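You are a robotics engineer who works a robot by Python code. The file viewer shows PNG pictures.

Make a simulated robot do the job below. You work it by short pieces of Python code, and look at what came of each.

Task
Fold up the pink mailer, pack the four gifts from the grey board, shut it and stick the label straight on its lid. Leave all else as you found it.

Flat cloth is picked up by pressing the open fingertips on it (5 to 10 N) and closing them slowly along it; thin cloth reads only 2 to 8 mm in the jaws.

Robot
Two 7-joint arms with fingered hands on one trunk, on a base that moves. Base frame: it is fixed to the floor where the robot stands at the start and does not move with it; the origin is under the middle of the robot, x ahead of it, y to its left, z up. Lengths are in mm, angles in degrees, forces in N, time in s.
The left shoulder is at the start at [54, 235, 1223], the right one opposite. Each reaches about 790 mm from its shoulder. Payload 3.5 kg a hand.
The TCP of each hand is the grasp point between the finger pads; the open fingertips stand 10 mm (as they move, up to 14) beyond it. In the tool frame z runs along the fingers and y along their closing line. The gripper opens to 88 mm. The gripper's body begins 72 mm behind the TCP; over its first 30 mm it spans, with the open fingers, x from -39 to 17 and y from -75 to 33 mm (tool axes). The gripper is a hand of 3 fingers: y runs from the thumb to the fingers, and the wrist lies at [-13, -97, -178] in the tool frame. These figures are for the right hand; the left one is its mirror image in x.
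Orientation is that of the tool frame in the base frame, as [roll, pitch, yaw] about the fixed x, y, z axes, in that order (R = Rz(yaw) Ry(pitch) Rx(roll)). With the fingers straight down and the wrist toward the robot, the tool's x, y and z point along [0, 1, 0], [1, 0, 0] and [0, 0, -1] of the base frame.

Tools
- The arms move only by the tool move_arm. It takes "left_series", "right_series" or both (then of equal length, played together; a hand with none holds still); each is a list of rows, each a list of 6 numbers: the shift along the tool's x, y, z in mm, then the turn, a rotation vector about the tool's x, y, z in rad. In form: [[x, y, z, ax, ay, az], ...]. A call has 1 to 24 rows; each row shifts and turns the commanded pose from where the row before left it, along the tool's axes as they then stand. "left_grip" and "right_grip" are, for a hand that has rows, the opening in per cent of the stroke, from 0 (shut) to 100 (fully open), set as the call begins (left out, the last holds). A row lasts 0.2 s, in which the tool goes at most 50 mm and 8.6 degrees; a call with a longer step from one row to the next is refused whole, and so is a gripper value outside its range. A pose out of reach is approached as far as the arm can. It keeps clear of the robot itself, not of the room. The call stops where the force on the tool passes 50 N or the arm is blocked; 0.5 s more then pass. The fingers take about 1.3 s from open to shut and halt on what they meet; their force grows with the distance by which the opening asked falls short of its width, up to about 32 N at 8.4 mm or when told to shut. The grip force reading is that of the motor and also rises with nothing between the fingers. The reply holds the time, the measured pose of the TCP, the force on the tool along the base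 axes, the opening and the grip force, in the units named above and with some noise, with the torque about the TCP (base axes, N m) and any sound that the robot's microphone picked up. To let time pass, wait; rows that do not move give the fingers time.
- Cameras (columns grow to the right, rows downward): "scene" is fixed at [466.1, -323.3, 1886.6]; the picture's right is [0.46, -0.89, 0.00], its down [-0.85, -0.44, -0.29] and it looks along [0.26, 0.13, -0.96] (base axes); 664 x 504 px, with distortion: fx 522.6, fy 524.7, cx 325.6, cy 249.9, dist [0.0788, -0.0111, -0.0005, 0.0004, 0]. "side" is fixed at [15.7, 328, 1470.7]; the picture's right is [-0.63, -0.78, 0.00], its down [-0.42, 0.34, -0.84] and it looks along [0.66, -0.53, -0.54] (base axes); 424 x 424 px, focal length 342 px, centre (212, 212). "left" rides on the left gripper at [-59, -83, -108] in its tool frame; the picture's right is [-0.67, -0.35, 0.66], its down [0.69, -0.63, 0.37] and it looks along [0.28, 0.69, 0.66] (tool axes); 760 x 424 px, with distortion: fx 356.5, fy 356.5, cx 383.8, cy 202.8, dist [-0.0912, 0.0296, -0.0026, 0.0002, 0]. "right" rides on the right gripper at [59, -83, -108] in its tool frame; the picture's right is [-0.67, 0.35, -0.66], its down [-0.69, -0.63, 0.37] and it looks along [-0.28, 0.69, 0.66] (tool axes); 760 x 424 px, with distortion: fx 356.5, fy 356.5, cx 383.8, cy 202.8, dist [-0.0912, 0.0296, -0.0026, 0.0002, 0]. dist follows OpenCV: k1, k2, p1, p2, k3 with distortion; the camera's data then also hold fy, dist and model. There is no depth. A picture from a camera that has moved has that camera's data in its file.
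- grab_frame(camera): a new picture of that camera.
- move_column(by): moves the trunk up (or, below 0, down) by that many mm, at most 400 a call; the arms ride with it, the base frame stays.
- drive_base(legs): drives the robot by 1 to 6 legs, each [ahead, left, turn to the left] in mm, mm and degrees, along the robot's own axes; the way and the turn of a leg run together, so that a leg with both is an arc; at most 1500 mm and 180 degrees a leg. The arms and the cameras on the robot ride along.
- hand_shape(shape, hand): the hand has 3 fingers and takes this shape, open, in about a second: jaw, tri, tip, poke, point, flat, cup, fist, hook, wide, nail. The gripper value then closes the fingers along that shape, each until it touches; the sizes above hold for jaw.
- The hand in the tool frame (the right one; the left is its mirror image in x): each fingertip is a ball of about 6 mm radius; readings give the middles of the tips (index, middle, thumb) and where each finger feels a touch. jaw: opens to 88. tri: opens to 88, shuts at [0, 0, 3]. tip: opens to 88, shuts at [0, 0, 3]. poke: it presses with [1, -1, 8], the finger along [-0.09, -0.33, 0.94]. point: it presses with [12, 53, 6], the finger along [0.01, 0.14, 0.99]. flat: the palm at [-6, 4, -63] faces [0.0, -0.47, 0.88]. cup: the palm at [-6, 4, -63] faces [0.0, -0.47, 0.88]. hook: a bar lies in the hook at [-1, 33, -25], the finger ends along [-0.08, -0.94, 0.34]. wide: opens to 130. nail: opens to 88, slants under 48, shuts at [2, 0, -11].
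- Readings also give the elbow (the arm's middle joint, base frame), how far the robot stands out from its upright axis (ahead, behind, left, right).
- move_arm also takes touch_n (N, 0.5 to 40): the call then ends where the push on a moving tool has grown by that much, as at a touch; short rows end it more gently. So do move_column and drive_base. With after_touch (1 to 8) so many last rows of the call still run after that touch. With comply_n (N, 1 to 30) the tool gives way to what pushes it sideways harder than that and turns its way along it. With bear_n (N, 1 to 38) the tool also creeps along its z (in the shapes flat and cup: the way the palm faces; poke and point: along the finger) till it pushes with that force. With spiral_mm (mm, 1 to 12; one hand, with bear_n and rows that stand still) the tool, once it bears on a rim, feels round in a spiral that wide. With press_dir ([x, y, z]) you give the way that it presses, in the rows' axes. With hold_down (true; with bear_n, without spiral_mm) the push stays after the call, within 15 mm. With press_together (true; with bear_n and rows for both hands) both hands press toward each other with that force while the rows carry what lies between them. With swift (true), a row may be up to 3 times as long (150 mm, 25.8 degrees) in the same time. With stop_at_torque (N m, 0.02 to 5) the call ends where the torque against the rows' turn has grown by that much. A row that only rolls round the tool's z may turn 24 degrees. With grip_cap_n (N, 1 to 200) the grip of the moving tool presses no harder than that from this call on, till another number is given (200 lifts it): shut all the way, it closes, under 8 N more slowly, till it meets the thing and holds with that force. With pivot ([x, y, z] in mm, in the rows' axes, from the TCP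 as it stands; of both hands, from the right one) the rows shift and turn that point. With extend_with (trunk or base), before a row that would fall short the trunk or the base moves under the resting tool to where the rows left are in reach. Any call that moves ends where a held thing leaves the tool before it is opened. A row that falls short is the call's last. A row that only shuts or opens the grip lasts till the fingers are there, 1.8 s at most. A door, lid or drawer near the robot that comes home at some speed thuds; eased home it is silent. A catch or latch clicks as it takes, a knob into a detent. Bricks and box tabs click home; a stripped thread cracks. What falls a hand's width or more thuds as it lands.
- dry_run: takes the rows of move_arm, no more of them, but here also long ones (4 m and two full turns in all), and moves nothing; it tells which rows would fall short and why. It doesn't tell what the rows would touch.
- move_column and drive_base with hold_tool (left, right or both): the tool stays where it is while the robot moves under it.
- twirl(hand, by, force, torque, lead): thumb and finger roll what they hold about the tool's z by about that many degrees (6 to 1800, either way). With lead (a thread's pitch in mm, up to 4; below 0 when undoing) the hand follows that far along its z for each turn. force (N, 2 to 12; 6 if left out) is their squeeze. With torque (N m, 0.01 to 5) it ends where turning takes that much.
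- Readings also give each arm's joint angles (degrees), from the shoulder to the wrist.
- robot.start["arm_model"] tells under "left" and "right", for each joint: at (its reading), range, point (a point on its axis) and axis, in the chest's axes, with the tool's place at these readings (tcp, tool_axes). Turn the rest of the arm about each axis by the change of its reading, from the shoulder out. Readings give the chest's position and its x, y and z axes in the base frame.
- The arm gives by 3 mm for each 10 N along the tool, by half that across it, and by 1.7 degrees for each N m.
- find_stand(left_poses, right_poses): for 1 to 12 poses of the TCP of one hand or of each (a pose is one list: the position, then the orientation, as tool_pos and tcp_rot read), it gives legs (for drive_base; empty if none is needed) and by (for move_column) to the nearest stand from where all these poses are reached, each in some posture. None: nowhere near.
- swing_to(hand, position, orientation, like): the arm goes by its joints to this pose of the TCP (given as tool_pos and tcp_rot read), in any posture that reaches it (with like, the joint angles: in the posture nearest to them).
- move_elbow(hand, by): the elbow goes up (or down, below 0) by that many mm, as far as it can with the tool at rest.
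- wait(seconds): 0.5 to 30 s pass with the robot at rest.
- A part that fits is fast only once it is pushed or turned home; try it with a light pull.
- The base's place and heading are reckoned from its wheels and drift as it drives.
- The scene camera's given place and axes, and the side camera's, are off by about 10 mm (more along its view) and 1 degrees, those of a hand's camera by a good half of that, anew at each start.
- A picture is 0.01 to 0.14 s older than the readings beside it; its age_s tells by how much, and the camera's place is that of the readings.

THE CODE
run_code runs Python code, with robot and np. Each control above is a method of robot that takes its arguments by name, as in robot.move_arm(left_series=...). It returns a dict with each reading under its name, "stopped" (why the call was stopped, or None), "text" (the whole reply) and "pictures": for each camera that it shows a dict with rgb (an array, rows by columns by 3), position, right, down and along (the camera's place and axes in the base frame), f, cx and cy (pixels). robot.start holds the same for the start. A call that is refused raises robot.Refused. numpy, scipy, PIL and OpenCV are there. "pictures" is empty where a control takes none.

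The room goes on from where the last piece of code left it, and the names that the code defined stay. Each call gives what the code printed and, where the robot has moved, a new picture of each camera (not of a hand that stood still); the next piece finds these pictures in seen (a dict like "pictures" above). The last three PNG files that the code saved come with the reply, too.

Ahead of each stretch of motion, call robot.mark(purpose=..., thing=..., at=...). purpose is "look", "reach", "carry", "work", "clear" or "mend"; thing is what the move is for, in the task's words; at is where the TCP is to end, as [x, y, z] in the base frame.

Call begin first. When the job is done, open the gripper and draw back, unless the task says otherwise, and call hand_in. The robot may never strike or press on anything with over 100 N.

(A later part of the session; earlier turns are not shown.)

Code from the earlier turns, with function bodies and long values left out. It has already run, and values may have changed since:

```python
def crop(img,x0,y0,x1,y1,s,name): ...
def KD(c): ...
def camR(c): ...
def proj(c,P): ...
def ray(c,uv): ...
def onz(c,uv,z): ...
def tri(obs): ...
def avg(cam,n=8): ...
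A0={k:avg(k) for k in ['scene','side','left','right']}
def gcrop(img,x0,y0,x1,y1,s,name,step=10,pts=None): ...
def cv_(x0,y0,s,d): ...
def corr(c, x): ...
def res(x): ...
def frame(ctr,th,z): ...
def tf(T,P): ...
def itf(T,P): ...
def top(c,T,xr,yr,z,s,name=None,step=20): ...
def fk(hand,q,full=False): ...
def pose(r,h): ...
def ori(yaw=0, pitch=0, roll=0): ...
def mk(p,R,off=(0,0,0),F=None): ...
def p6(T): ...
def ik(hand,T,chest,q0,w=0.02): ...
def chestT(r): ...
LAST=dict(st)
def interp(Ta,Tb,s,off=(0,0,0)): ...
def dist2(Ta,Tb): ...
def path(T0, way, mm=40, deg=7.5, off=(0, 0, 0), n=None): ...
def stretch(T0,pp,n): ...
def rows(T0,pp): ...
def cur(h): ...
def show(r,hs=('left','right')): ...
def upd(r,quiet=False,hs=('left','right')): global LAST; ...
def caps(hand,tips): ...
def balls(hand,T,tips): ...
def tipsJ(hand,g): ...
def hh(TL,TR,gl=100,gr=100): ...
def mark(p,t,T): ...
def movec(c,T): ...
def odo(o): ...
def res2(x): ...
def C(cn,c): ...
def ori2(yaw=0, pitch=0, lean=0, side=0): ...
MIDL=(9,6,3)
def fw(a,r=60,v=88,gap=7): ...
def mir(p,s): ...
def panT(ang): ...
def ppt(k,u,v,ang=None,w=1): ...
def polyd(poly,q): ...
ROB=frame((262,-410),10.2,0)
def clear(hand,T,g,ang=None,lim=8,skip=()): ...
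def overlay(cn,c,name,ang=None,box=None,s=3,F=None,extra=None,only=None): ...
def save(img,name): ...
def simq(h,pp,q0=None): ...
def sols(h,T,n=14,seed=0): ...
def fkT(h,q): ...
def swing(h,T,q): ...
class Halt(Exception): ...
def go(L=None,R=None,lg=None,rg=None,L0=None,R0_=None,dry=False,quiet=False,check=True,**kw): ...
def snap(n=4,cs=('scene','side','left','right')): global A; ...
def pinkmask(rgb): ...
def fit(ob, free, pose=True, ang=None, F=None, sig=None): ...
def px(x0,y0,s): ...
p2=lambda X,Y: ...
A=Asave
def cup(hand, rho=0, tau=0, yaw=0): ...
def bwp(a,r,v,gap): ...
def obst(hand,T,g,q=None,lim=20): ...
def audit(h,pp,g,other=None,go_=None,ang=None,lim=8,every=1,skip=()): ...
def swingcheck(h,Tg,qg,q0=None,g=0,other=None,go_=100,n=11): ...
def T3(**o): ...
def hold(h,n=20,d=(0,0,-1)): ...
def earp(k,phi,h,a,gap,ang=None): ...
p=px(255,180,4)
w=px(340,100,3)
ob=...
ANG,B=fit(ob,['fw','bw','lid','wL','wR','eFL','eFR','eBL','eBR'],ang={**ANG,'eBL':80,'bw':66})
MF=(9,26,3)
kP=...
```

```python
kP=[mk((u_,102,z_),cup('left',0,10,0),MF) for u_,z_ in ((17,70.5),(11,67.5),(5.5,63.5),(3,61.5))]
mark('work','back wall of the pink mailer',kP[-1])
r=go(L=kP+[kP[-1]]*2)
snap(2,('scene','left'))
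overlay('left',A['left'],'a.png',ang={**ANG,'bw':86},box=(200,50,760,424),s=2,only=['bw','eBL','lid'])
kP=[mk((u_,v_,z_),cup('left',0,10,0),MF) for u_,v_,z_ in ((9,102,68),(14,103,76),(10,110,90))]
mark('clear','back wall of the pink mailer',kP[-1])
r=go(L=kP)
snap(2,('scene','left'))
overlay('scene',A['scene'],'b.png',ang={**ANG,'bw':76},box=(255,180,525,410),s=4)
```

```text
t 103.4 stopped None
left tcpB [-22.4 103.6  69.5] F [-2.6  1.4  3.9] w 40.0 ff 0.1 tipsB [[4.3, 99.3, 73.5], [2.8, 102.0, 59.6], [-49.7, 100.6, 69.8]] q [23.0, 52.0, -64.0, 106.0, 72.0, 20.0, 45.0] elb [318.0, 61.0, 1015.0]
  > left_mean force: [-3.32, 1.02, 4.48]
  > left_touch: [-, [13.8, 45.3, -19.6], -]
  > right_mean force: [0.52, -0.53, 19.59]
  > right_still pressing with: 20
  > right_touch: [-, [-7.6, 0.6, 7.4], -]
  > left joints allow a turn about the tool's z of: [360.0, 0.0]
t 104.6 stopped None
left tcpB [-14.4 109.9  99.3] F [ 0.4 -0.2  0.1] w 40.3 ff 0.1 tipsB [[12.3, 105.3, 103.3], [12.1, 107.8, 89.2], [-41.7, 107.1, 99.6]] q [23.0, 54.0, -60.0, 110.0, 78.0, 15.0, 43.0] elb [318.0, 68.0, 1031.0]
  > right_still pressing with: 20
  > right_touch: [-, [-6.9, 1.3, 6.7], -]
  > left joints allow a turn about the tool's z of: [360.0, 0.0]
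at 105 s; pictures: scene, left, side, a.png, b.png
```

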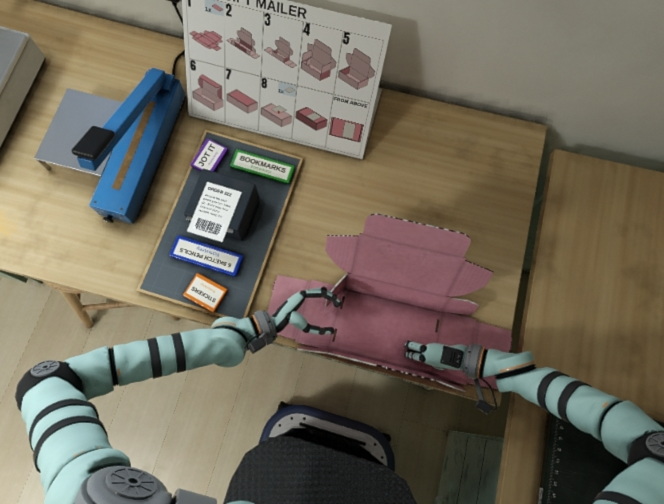

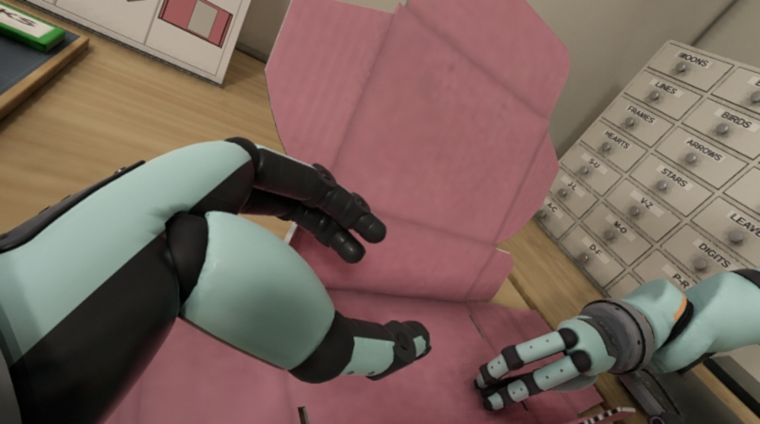

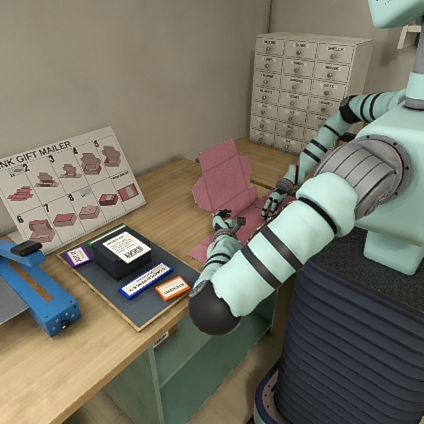

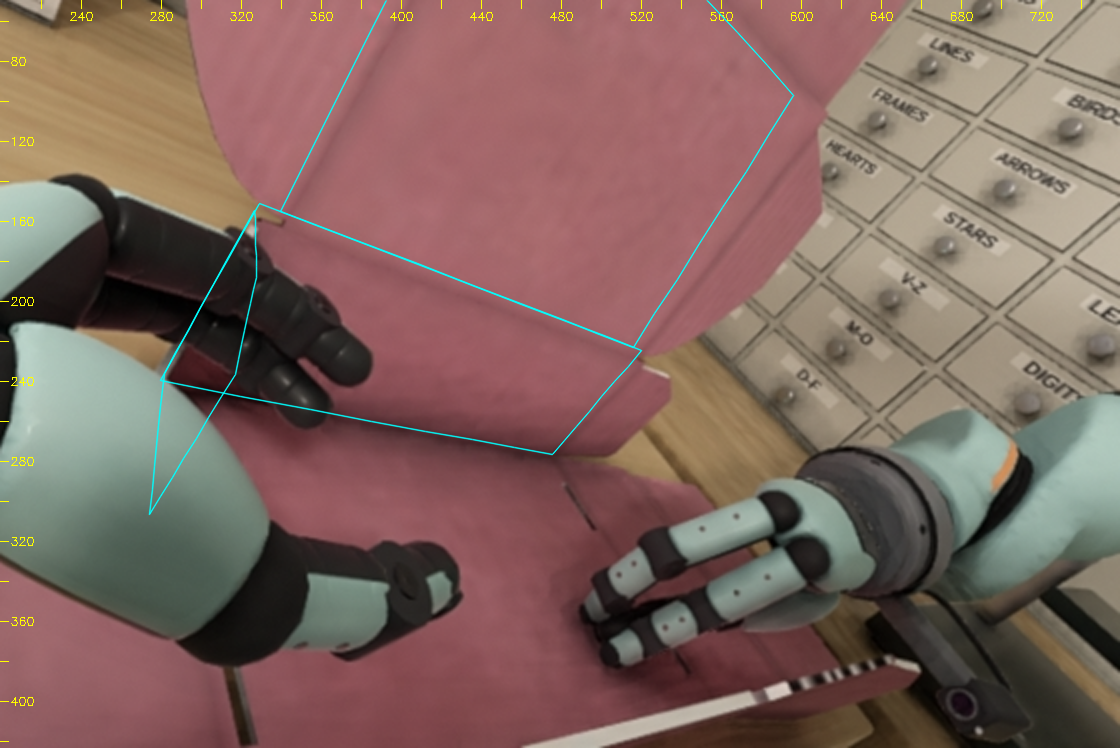

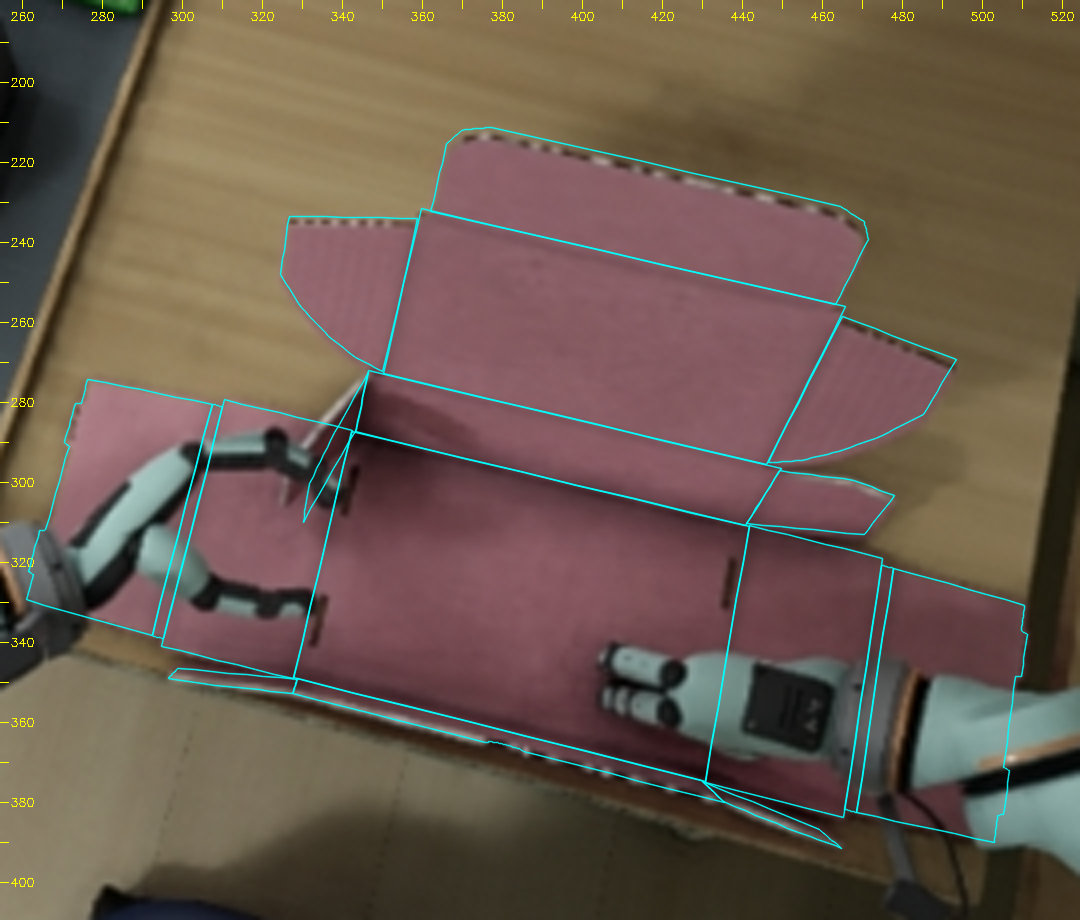

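```python
ANG.update(bw=77,eBL=60)
T65=(0,-34.6,2)
phis=[-16,8,30,52,74,94,110,122,131]
kF=[mk(earp('eFL',f,28,46,7),cup('left',0,22,0),T65) for f in phis]
pre=[mk((-70,135,100),cup('left',0,14,0),T65),mk((-100,152,78),cup('left',0,19,0),T65)]
angs=[{**ANG,'eFL':max(f,-8),'eBL':max(60,f)} for f in phis]
for T in path(cur('left'),pre+kF[:1],20): print(clear('left',T,65,lim=6),obst('left',T,65))
audit('left',kF,65,cur('right'),0,ang=angs,lim=5)
print([np.round(itf(B,tf(T,(2,34.6,3)))).tolist() for T in kF])
```

```text
[] []
[] []
[] []
[] []
[] []
[('eFL', 'thD', 3.2)] []
[('eFL', 'thD', -1.0)] []
[('eFL', 'thD', 0.4)] []
0 [-58, 149, 25] [('eFL', 'thD', 0.8)] [] (179, 'idxD', 'midP') [12, 55, -58, 108, 81, 11, 29] 0.0 [-301, 523, 218]
1 [-40, 154, 29] [('eFL', 'thD', -0.5)] [('gifts', 'wrist', 10)] (184, 'idxD', 'midP') [17, 56, -60, 107, 79, 12, 34] 0.0 [-283, 525, 226]
2 [-22, 151, 33] [('eFL', 'thD', -0.5)] [('gifts', 'wrist', 6)] (182, 'thD', 'idxP') [19, 56, -61, 105, 79, 11, 36] 0.0 [-271, 520, 227]
3 [-7, 141, 36] [('eFL', 'thD', -0.5), ('eBL', 'idxD', -3.4)] [('gifts', 'wrist', 9)] (172, 'thD', 'idxP') [20, 53, -58, 103, 83, 8, 33] 0.0 [-265, 511, 219]
4 [3, 127, 38] [('eFL', 'thD', -0.5), ('eBL', 'idxD', -0.9)] [('gifts', 'wrist', 17)] (158, 'thD', 'idxP') [25, 52, -63, 102, 96, 10, 22] 0.0 [-244, 504, 223]
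5 [7, 112, 39] [('eFL', 'thD', -0.5), ('eBL', 'idxD', -3.2)] [] (143, 'thD', 'midP') [30, 51, -68, 102, 104, 14, 14] 0.0 [-226, 497, 227]
6 [7, 99, 39] [('eFL', 'thD', -0.5), ('eBL', 'idxD', -6.3)] [] (130, 'thD', 'midP') [32, 50, -71, 102, 108, 17, 10] 0.0 [-215, 490, 228]
7 [4, 89, 39] [('eFL', 'thD', -0.5), ('eBL', 'idxD', -5.6)] [] (120, 'thD', 'midP') [34, 49, -73, 102, 111, 19, 7] 0.0 [-209, 485, 228]
8 [1, 83, 38] [('eFL', 'thD', -0.5), ('eBL', 'idxD', -2.1)] [] (114, 'thD', 'idxP') [34, 49, -74, 102, 112, 21, 5] 0.0 [-206, 481, 227]
[[-23.0, 147.0, 22.0], [-5.0, 151.0, 26.0], [12.0, 149.0, 30.0], [27.0, 139.0, 33.0], [38.0, 125.0, 35.0], [42.0, 110.0, 36.0], [41.0, 97.0, 36.0], [39.0, 87.0, 36.0], [36.0, 81.0, 35.0]]
at 105 s; pictures: none, as the robot has not moved
```

```python
T60=(0,-32.5,2)
phis=[-16,8,30,52,74,94,110,122,132]
kF=[mk(earp('eFL',f,28,46,7),cup('left',0,t_,0),T60) for f,t_ in zip(phis,[24,26,26,26,26,25,24,23,22])]
pre=[mk((-70,135,100),cup('left',0,14,0),T60),mk((-100,152,78),cup('left',0,20,0),T60)]
mark('work','front left ear of the pink mailer',kF[-1])
r=go(L=path(cur('left'),pre+kF,24,8)+[kF[-1]]*2,lg=60)
snap(2,('scene','left'))
overlay('scene',A['scene'],'a.png',ang={**ANG,'eBL':125,'eFL':132},box=(255,240,425,380),s=6)
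kR=[mk(earp('eFL',f,28,46,7),cup('left',0,t_,0),T60) for f,t_ in ((115,23),(95,25),(78,26))]+[mk((-32,145,45),cup('left',-3,28,0),T60)]
mark('clear','front left ear of the pink mailer',kR[-1])
r=go(L=path(cur('left'),kR,18,8))
snap(3,('scene','left'))
overlay('scene',A['scene'],'b.png',ang={**ANG,'eBL':75,'eFL':75},box=(255,240,425,380),s=6)
overlay('left',A['left'],'c.png',ang={**ANG,'eBL':75,'eFL':75},box=(300,50,760,424),s=2,only=['bw','eBL','eFL','fw'])
```

```text
t 108.5 stopped None
left tcpB [-0.3 83.6 37.2] F [-0.4  0.6  0.7] w 55.9 ff 4.2 tipsB [[31.1, 78.6, 39.3], [32.2, 84.9, 26.6], [-32.8, 79.9, 37.0]] q [32.0, 49.0, -72.0, 103.0, 115.0, 19.0, 1.0] elb [363.0, 46.0, 1023.0]
  > left_mean force: [-0.14, 0.98, 0.38]
  > left_touch: [[-8.4, 35.0, 9.6], -, [-4.3, -37.3, 10.2]]
  > right_mean force: [1.51, -1.73, 19.77]
  > right_still pressing with: 20
  > right_touch: [-, [-6.9, 1.8, 7.4], [-1.3, 0.9, 2.4]]
  > left joints allow a turn about the tool's z of: [0.0, -40.0]
t 110.1 stopped stopped in row 5 (left hand): the held thing left the tool; the commanded pose is now the measured one
left tcpB [  0.4 131.8  41.9] F [ 0.6 -0.4  0.9] w 51.3 ff 0.1 tipsB [[32.3, 126.4, 45.0], [33.0, 133.6, 31.7], [-32.6, 130.6, 41.2]] q [32.0, 57.0, -71.0, 107.0, 114.0, 16.0, 3.0] elb [349.0, 79.0, 1054.0]
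  > right_still pressing with: 20
  > right_touch: [-, [-7.1, 1.0, 6.3], -]
  > left joints allow a turn about the tool's z of: [0.0, -150.0]
  > stopped in row 5 (left hand): the held thing left the tool; the commanded pose is now the measured one
Traceback (most recent call last):
  File "code64", line 12, in <module>
    r=go(L=path(cur('left'),kR,18,8))
  File "code24", line 18, in go
    raise Halt('short')
Halt: short
at 110 s; pictures: scene, left, side, a.png
```

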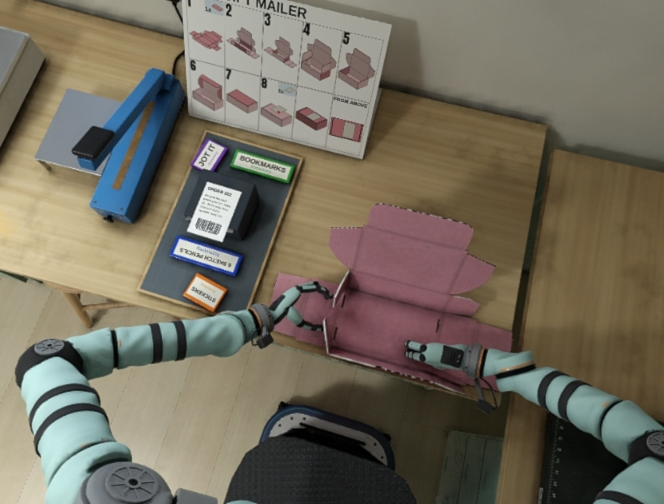

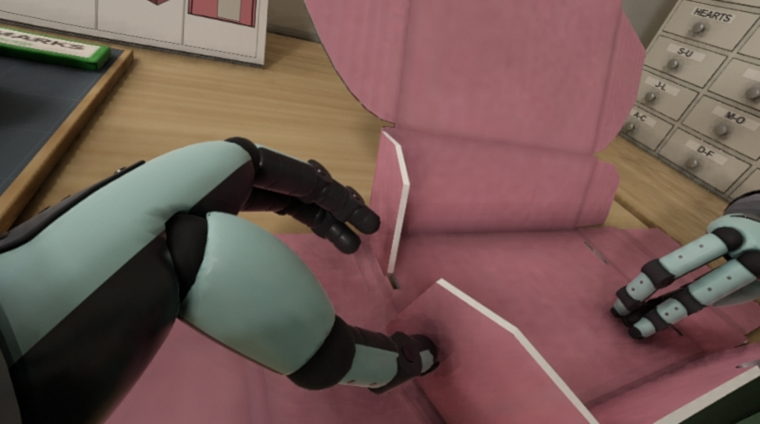

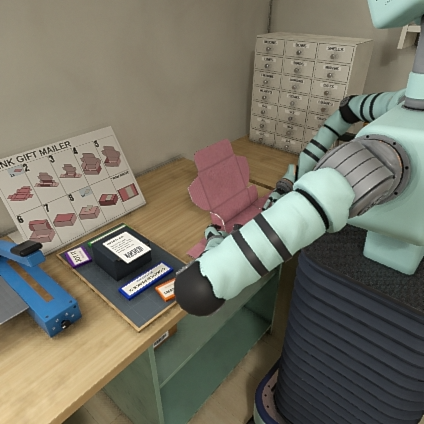

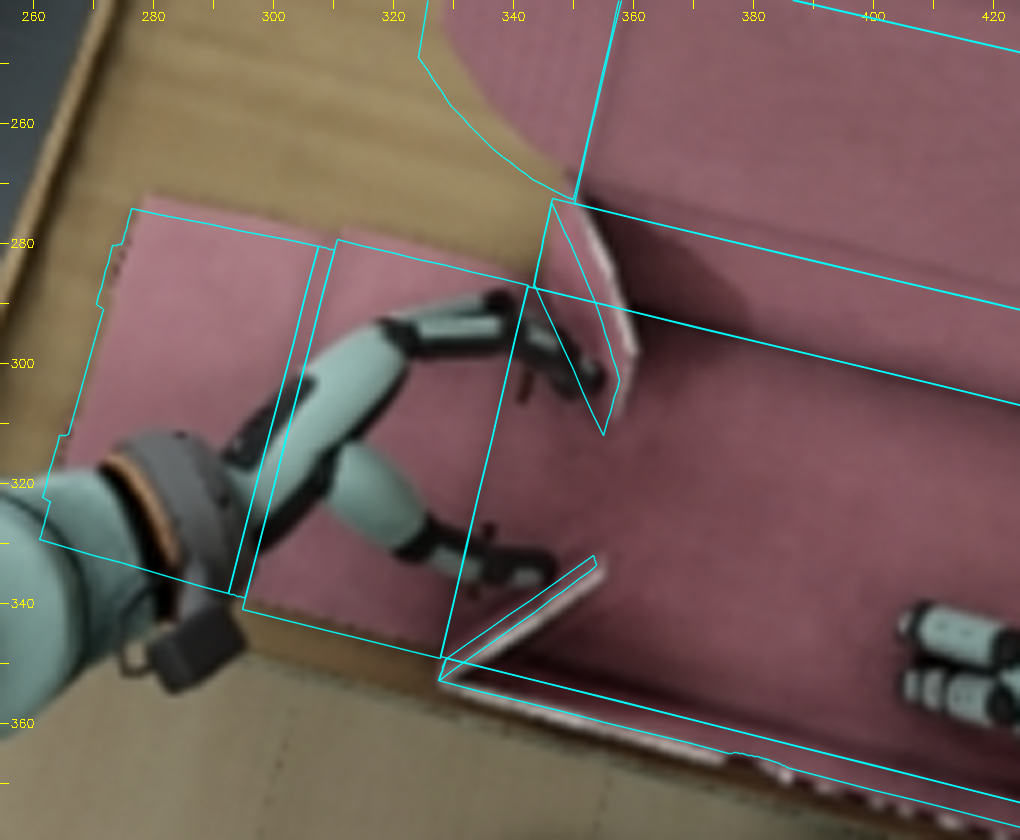

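```python
snap(3)
gcrop(A['left']['rgb'],340,100,760,424,2.5 if 0 else 3,'a.png')
gcrop(A['scene']['rgb'],255,180,525,410,4,'b.png')
```

```text
at 110 s; pictures: a.png, b.png
```

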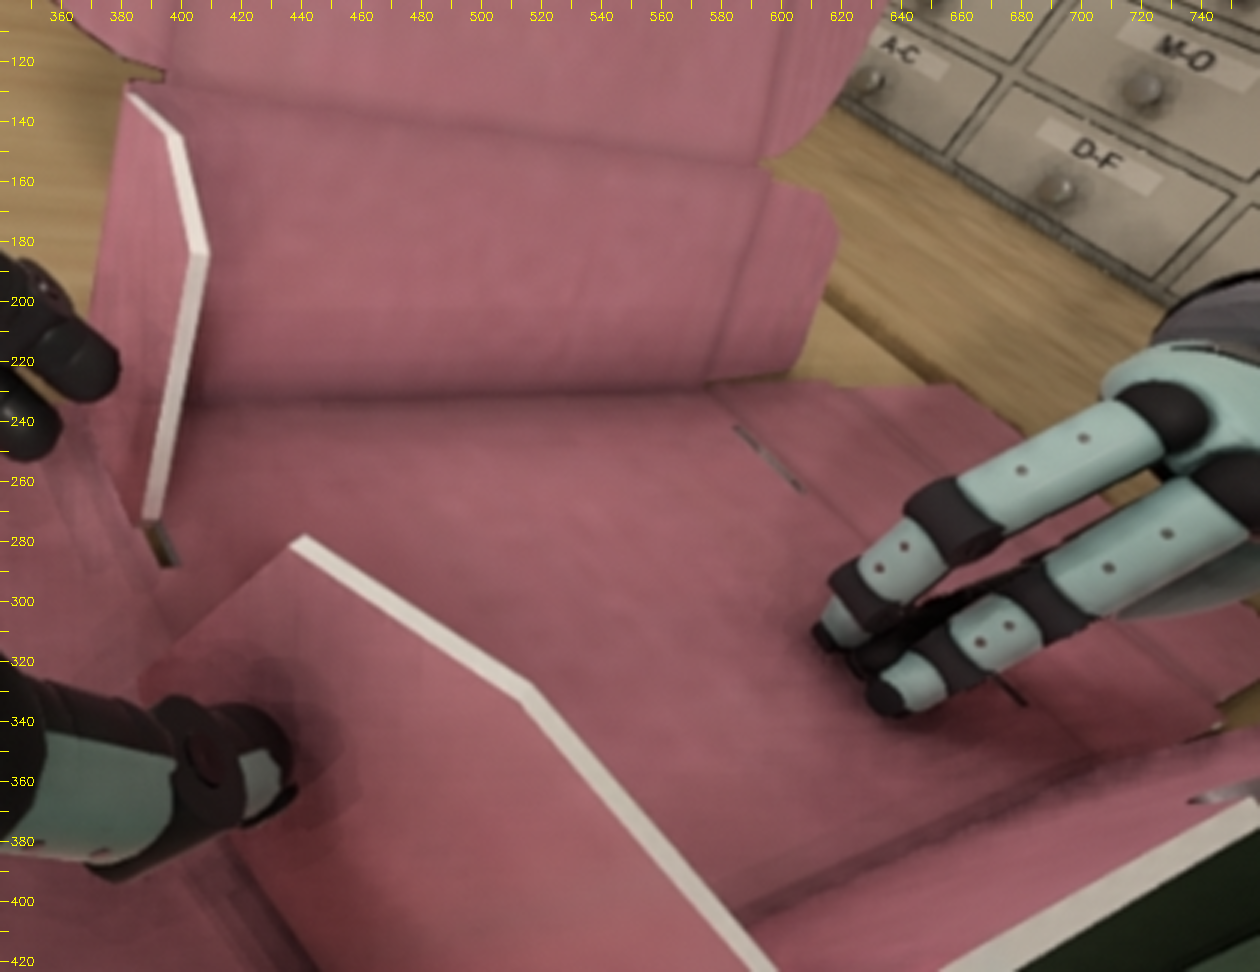

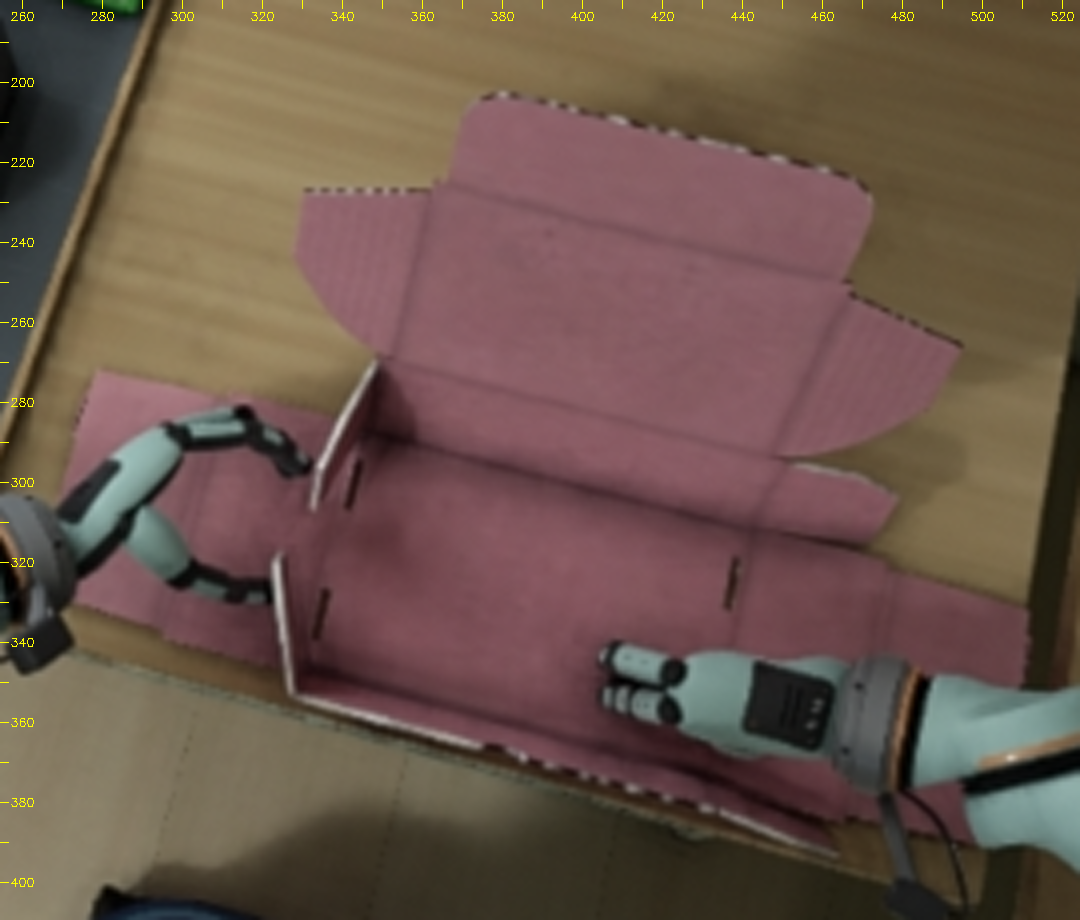

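```python
p=px(255,180,4); w=px(340,100,3)
ob=[('scene','floor',(35,101.5),p(356,484)),('scene','floor',(-35,101.5),p(321,614)),('scene','floor',(35,-101.5),p(733,583)),('scene','iL',(60.5,251),p(98,369)),('scene','iR',(60.5,-251),p(1029,608)),
('scene','lid',(137,-98.5),p(778,456)),('scene','lid',(264,97.5),p(436,180)),('scene','lid',(264,-97.5),p(852,284)),('scene','wL',(236,157),p(304,190)),('scene','wR',(236,-157),p(963,345)),('scene','eBR',(117.5,-167),p(897,496)),
('scene','fw',(-135.3,10),p(482,747)),('scene','fw',(-135.3,105),p(292,694)),('scene','eFL',(-117.5,167),p(276,557)),('scene','eFR',(-117.5,-167),p(837,855)),('scene','eBL',(69.5,166.5),p(314,510)),
('left','eBL',(117.5,167),w(200,250)),('left','eBL',(130.5,142.5),w(176,137)),('left','eBL',(69.5,166.5),w(152,520)),('left','eFL',(-117.5,167),w(298,540)),('left','eFL',(-130.5,142.5),w(526,692)),('left','lid',(137,-98.5),w(760,163)),('left','floor',(35,-101.5),w(769,459))]
ANG,B=fit(ob,['fw','bw','lid','wL','wR','eFL','eFR','eBL','eBR'],ang={**ANG,'eBL':75,'eFL':70})
cs=C('scene',A0['scene'])
E1=onz(cs,[(499.5,405.8),(466,397),(303,351),(262,340),(145,308)],800.5); E2=onz(cs,[(546,124),(523,262),(515,316),(503.5,377)],800.5); E3=onz(cs,[(497,500),(520,380),(530,300)],800.5)
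print(np.round(itf(B,E1)),np.round(itf(B,E2)),np.round(itf(B,E3)),B[:3,3])
```

```text
shift [ 2.5 -0.8 -1.1] {'fw': np.float64(73.8), 'bw': np.float64(70.8), 'lid': np.float64(-6.1), 'wL': np.float64(-0.7), 'wR': np.float64(-6.9), 'eFL': np.float64(66.5), 'eFR': np.float64(-8.9), 'eBL': np.float64(76.8), 'eBR': np.float64(-7.1)} res [[-0.7, -0.3], [-0.2, -0.5], [-0.4, -0.2], [-0.8, -0.5], [-0.2, 0.5], [-0.7, -0.6], [-0.1, 0.0], [0.8, 0.0], [-0.1, -0.0], [0.3, -0.0], [0.6, -0.0], [0.4, -0.7], [-0.2, -0.5], [-0.6, 0.8], [0.2, 0.1], [-0.6, 0.1], [0.7, -0.6], [0.4, -1.0], [-0.7, 2.7], [0.1, 0.2], [0.3, -0.3], [0.5, -0.4], [0.2, -0.2]]
[[ -89. -249.    0.]
 [ -90. -183.    0.]
 [ -88.  155.    0.]
 [ -88.  243.    0.]
 [ -85.  496.    0.]] [[ 560. -253.    0.]
 [ 216. -253.    0.]
 [  96. -254.    0.]
 [ -33. -249.    0.]] [[-256. -268.    0.]
 [ -30. -281.    0.]
 [ 137. -279.    0.]] [ 680.6093406  -372.52663518  800.5       ]
at 110 s; pictures: none, as the robot has not moved
```

```python
Lc=mk((-122,228,35),ori2(-90,24,22),MIDL)
kT=[mk((-15,175,62),cup('left',-25,38,0)),mk((-75,225,70),cup('left',-75,60,0)),Lc]
pl=path(cur('left'),kT,28,8.3)
audit('left',pl,[max(0,55-8*i) for i in range(len(pl))],every=3)
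mark('reach','left side wall of the pink mailer',Lc)
r=go(L=pl,lg=0)
T=cur('right'); Tg=T.copy(); Tg[:3,3]+=B[:3,:3]@np.array([-43,0,0])
mark('work','pink mailer',Tg)
pd=[float(v) for v in T[:3,:3].T@np.array([0,0,-1.])]
r=go(R=[T]+path(T,[Tg],8),bear_n=9,press_dir=pd)
snap(3)
gcrop(A['scene']['rgb'],245,200,515,430,4,'b.png')
```

```text
0 [-7, 143, 47] [] []  [28, 58, -66, 107, 107, 11, 5] 0.0 [-249, 516, 250]
3 [-15, 175, 62] [] []  [38, 67, -78, 108, 67, 20, 28] 0.0 [-231, 536, 301]
6 [-41, 196, 65] [] []  [50, 72, -93, 108, 39, 29, 34] 0.0 [-212, 541, 347]
9 [-66, 218, 69] [] []  [59, 76, -102, 110, 19, 33, 32] 0.0 [-207, 544, 381]
12 [-103, 230, 51] [] []  [52, 80, -98, 116, 12, 27, 14] 0.0 [-232, 557, 378]
14 [-130, 235, 32] [] []  [39, 81, -90, 120, 9, 22, -4] 0.0 [-261, 567, 360]
t 114.1 stopped None
left tcpB [-130.1  232.6   32. ] F [ 0.5 -1.2  0.8] w 0.0 ff 32.1 tipsB [[-133.6, 233.1, 27.8], [-120.9, 231.1, 34.5], [-128.7, 229.9, 34.1]] q [36.0, 81.0, -86.0, 120.0, 5.0, 22.0, 0.0] elb [305.0, 128.0, 1157.0]
  > right_still pressing with: 20
  > right_touch: [-, [-7.5, 1.1, 6.5], [-0.8, 1.0, 3.2]]
  > left joints allow a turn about the tool's z of: [90.0, -100.0]
t 115.9 stopped None
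right tcpB [-75.4 -57.6   9.2] F [ 2.5 -0.  10. ] w 0.2 ff 4.7 tipsB [[-81.0, -55.2, 7.4], [-65.9, -55.0, 9.2], [-73.5, -56.3, 10.2]] q [64.0, 56.0, -111.0, 98.0, 21.0, 38.0, 6.0] elb [603.0, -789.0, 1135.0]
  > right joints allow a turn about the tool's z of: [40.0, -160.0]
at 116 s; pictures: scene, right, left, side, b.png
```

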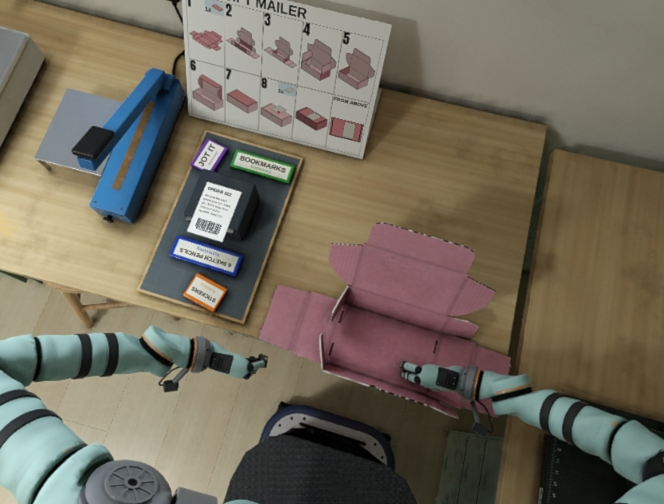

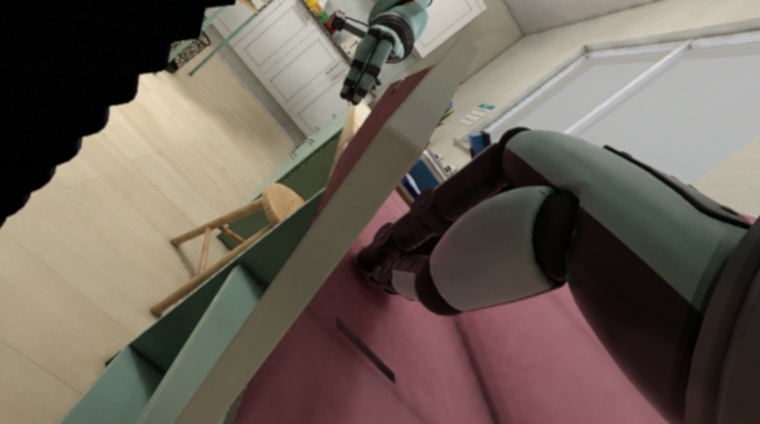

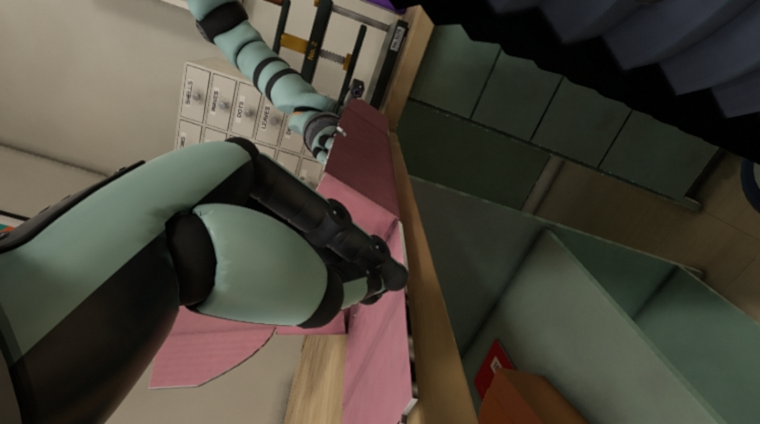

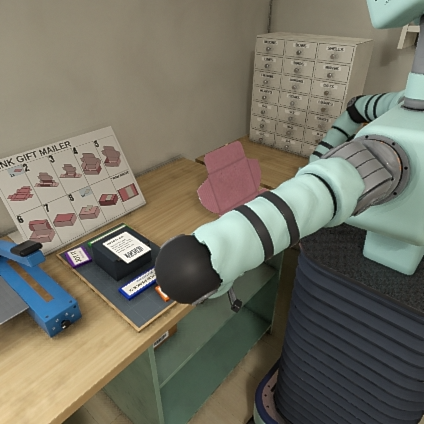

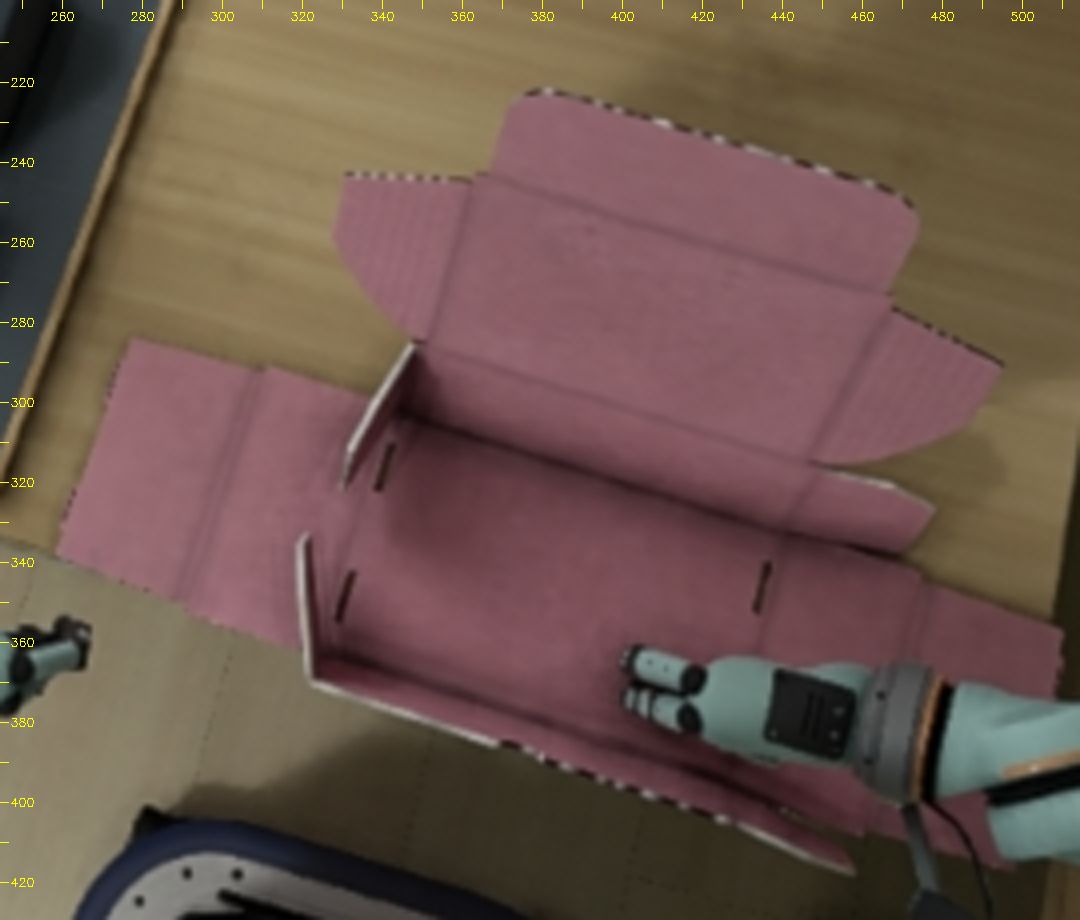

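```python
p=px(245,200,4)
ob=[('scene','floor',(35,101.5),p(386,467)),('scene','floor',(-35,101.5),p(346,597)),('scene','floor',(35,-101.5),p(762,587)),('scene','iL',(60.5,251),p(133,337)),('scene','iL',(-60.5,251),p(54,554)),('scene','iR',(60.5,-251),p(1064,631)),
('scene','lid',(137,-98.5),p(812,463)),('scene','lid',(264,97.5),p(478,171)),('scene','wL',(236,157),p(344,174)),('scene','wR',(236,-157),p(1004,364)),('scene','fw',(-135.3,10),p(497,745)),('scene','fw',(-135.3,105),p(312,681)),('scene','eFL',(-117.5,167),p(305,535)),('scene','eBL',(69.5,166.5),p(343,487))]
ANG,B=fit(ob,['fw','bw','lid','eFL','eBL'],F=B@frame((-38,0),0,0))
print(np.round(itf(B,E1)),np.round(itf(B,E2)),itf(B,ROB[:3,3]))
FR=(-2,50,3)
Ro=mk((-8,153,20),ori(90,-15),FR)
keys=[mk((-22,-50,60),ori(90,22)),mk((-12,10,110),ori(90,0)),mk((-8,150,95),ori(90,-15),FR),Ro]
pr=path(cur('right'),keys,35,8)
audit('right',pr,[min(100,14*i) for i in range(len(pr))],cur('left'),0,lim=10)
print(clear('right',mk((-8,153,9),ori(90,-15),FR),100,{**ANG,'sL':95},lim=10))
```

```text
shift [-0.6 -2.  -2.9] {'fw': np.float64(73.7), 'bw': np.float64(70.6), 'lid': np.float64(-6.0), 'eFL': np.float64(69.4), 'eBL': np.float64(76.8)} res [[-0.3, -0.3], [-0.3, -0.4], [0.2, -0.1], [-0.5, -0.4], [-0.1, 0.1], [-0.3, 0.0], [-0.0, -0.5], [0.3, 0.2], [0.5, -0.1], [0.8, 0.2], [1.0, -0.5], [-0.7, -0.3], [0.0, 2.3], [-0.5, 1.5]]
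[[ -38. -249.    0.]
 [ -43. -183.    0.]
 [ -57.  154.    0.]
 [ -61.  242.    0.]
 [ -72.  495.    0.]] [[ 610. -220.    0.]
 [ 267. -237.    0.]
 [ 147. -244.    0.]
 [  18. -246.    0.]] [-380.95226879   31.52413819 -800.5       ]
0 [-28, -54, 35] [] [] (247, 'midP', 'idxP') [72, 58, -114, 104, 25, 30, 14] 0.0 [-89, -391, 368]
1 [-22, -50, 60] [] [] (240, 'midP', 'idxP') [81, 58, -118, 109, 29, 22, 22] 0.0 [-77, -382, 406]
2 [-19, -30, 77] [] [] (217, 'midP', 'idxP') [90, 54, -121, 113, 35, 11, 29] 0.0 [-59, -354, 437]
3 [-15, -10, 93] [] [] (197, 'midP', 'idxP') [100, 48, -125, 114, 41, 4, 36] 0.0 [-43, -312, 475]
4 [-12, 10, 110] [] [] (179, 'midP', 'idxP') [111, 39, -131, 114, 47, 3, 43] 0.0 [-36, -252, 520]
5 [-11, 41, 110] [] [] (151, 'midP', 'idxP') [118, 28, -134, 110, 51, 3, 49] 0.0 [-38, -188, 539]
6 [-11, 72, 111] [] [] (124, 'midP', 'idxD') [126, 14, -138, 104, 53, 10, 57] 0.0 [-59, -113, 556]
7 [-10, 102, 111] [] [] (100, 'midP', 'idxD') [134, 0, -144, 97, 51, 19, 68] 0.0 [-97, -40, 560]
8 [-10, 103, 86] [] [] (93, 'midP', 'idxP') [129, -1, -144, 94, 52, 16, 67] 0.0 [-86, -42, 538]
9 [-10, 104, 61] [] [] (87, 'midP', 'idxP') [124, -2, -144, 92, 53, 14, 66] 0.0 [-76, -43, 515]
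10 [-10, 105, 36] [] [] (86, 'midD', 'idxP') [120, -3, -144, 89, 53, 12, 65] 0.0 [-69, -43, 492]
[('oL', 'idxD', 0.6), ('iL', 'midP', 1.6), ('table', 'idxD', 2.6)]
at 116 s; pictures: none, as the robot has not moved
```

```python
Rup=mk((-28,-55,105),ori(90,28))
qup=simq('right',path(cur('right'),[Rup]))[-1][0]; print(qup)
Rs=mk((-12,140,125),ori(90,-12),FR)
for s_ in sols('right',Rs,10): print(s_)
q1=swingcheck('right',Rs,[55,12,-50,80,100,-90,-10],qup,100,cur('left'),0)
```

```text
[82, 65, -117, 114, 27, 28, 22]
([-152, -150, 171], [39, -3, -29, 102, 163, 139, 97], 1)
([-95, -212, 217], [51, 13, -44, 103, -163, 114, 128], 1)
([-74, -230, 246], [56, 19, -51, 103, 94, -104, 23], 40)
([-40, -250, 319], [70, 28, -67, 104, -132, 83, 154], 18)
([-38, -251, 325], [72, 28, -69, 104, -130, 81, 155], 16)
([-23, -210, 483], [105, 30, -106, 104, 105, -38, 12], 40)
([-56, -131, 561], [125, 19, -129, 103, 152, -12, -31], 12)
([-60, -124, 565], [126, 18, -130, 103, 163, -11, -42], 1)
([-70, -106, 574], [129, 14, -134, 103, -163, -10, -73], 1)
([-70, -106, 574], [129, 14, -134, 103, -163, -10, -73], 1)
goal [ 60.  21. -55. 103.  94. -99.  23.] 0.01
   [-28. -56. 106.] [] [] (229, 'midP', 'idxD')
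   [ -5. -29.  96.] [] [] (208, 'midP', 'idxD')
   [13. -3. 89.] [] [] (194, 'midP', 'idxD')
   [25. 20. 86.] [] [] (182, 'midP', 'idxD')
   [31. 40. 86.] [] [] (173, 'midP', 'idxD')
   [32. 57. 88.] [('eBL', 'midD', 14.5)] [] (163, 'midP', 'idxD')
   [27. 71. 93.] [('eBL', 'midD', 14.6)] [] (152, 'midP', 'idxD')
   [ 19.  81. 101.] [('eBL', 'midD', 22.0)] [] (140, 'midP', 'idxD')
   [  8.  88. 112.] [] [] (128, 'midP', 'idxD')
   [ -4.  91. 124.] [] [] (118, 'midP', 'idxD')
   [-14.  92. 138.] [] [] (113, 'midP', 'idxD')
at 116 s; pictures: none, as the robot has not moved
```

```python
Rup=mk((-28,-55,118),ori(90,28))
mark('clear','pink mailer',Rup)
go(R=path(cur('right'),[Rup],30),rg=100,quiet=True)
Rs=mk((-12,140,130),ori(90,-12),FR)
q1,e=ik('right',Rs,chestT(LAST),np.array([58,18,-53,103,94,-101,23.]))
mark('reach','left side wall of the pink mailer',Rs); swing('right',Rs,q1)
Ro=mk((-8,153,16),ori(90,-12),FR)
pr=path(cur('right'),[mk((-8,153,85),ori(90,-12),FR),Ro],25)
audit('right',pr,100,cur('left'),0,lim=10)
mark('reach','left side wall of the pink mailer',Ro)
r=go(R=pr)
```

```text
t 120.4 stopped None
right tcpB [-12.8  91.3 144.3] F [0.3 0.2 0.2] w 82.3 ff 0.0 tipsB [[-17.4, 135.8, 132.0], [-3.8, 139.4, 130.6], [-13.2, 42.0, 154.3]] q [61.0, 22.0, -55.0, 105.0, 95.0, -99.0, 24.0] elb [622.0, -629.0, 1067.0]
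0 [-11, 98, 121] [] [] (104, 'midP', 'idxD') [58, 21, -56, 102, 92, -97, 21] 0.0 [-68, -231, 252]
1 [-10, 105, 98] [] [] (96, 'midP', 'idxD') [56, 19, -56, 99, 88, -95, 17] 0.0 [-76, -225, 240]
2 [-10, 105, 75] [] [] (91, 'midP', 'idxP') [54, 18, -57, 97, 85, -92, 14] 0.0 [-84, -224, 228]
3 [-10, 105, 52] [] [] (87, 'midP', 'idxP') [52, 17, -58, 94, 82, -90, 11] 0.0 [-93, -223, 218]
4 [-10, 105, 29] [('oL', 'idxD', 7.5), ('table', 'idxD', 9.5)] [] (87, 'midD', 'idxP') [49, 16, -59, 91, 79, -87, 8] 0.0 [-101, -221, 208]
t 121.9 stopped None
right tcpB [-11.9 105.5  27.6] F [ 0.5 -0.1  0.4] w 82.3 ff 0.1 tipsB [[-16.9, 150.0, 15.2], [-3.3, 153.6, 13.8], [-11.9, 56.2, 37.7]] q [49.0, 15.0, -59.0, 91.0, 79.0, -88.0, 8.0] elb [575.0, -615.0, 1005.0]
  > right joints allow a turn about the tool's z of: [90.0, -90.0]
at 122 s; pictures: scene, right, side
```

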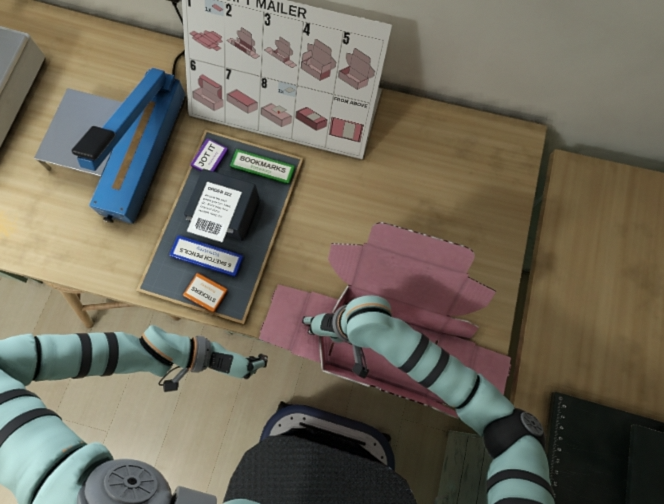

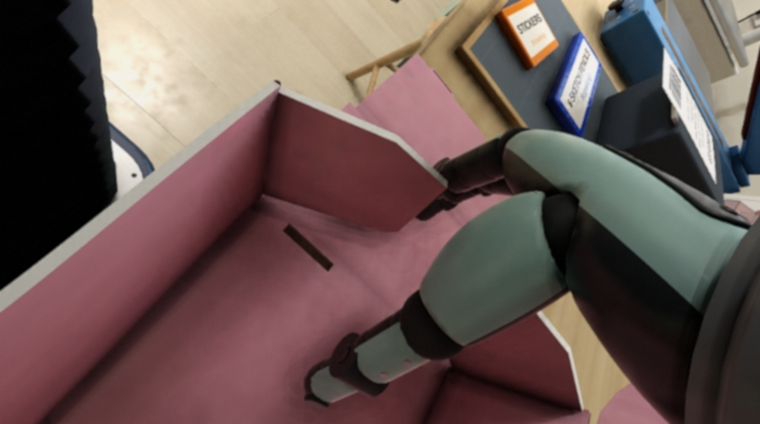

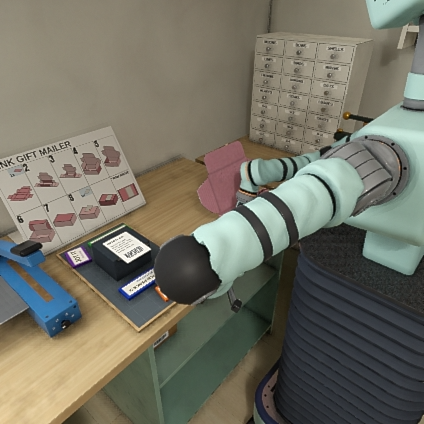

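```python
def drag(h,d,n=8,step=6):
    T=cur(h); Tg=T.copy(); Tg[:3,3]+=B[:3,:3]@np.array(d,float)
    pd=[float(v) for v in T[:3,:3].T@np.array([0,0,-1.])]
    pp=[T]*2+path(T,[Tg],step)
    return go(**{('L' if h=='left' else 'R'):pp},bear_n=n,press_dir=pd)
mark('work','pink mailer',mk((-26,153,9),ori(90,-12),FR))
r=go(R=[mk((-8,153,11),ori(90,-10),FR)],quiet=True)
r=drag('right',(-17,0,0),8)
r=hold('right',15)
snap(3)
gcrop(A['scene']['rgb'],235,200,515,430,4,'b.png')
gcrop(A['left']['rgb'],300,100,520,424,3,'a.png')
```

```text
t 124.0 stopped None
right tcpB [-25.2 105.2  19.5] F [ 2.3 -0.5  7.8] w 82.3 ff 0.0 tipsB [[-29.6, 150.2, 9.3], [-14.7, 154.3, 8.7], [-25.7, 55.4, 27.0]] q [46.0, 16.0, -59.0, 95.0, 75.0, -84.0, 8.0] elb [566.0, -629.0, 997.0]
  > right_touch: [-, [-7.7, 53.3, 8.9], -]
  > right joints allow a turn about the tool's z of: [80.0, -100.0]
t 124.5 stopped None
right tcpB [-25.5 105.5  20.7] F [ 2.7 -0.7 13.7] w 82.0 ff 0.0 tipsB [[-29.7, 150.6, 10.8], [-15.9, 154.0, 10.3], [-26.2, 55.7, 28.0]] q [46.0, 16.0, -59.0, 95.0, 75.0, -84.0, 7.0] elb [566.0, -629.0, 997.0]
  > left_mean force: [0.55, 0.12, -0.24]
  > right_mean force: [3.34, -0.16, 11.26]
  > right_still pressing with: 15
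  > right_touch: [-, [-6.7, 52.2, 9.4], -]
  > right joints allow a turn about the tool's z of: [80.0, -100.0]
at 126 s; pictures: scene, right, side, b.png, a.png
```

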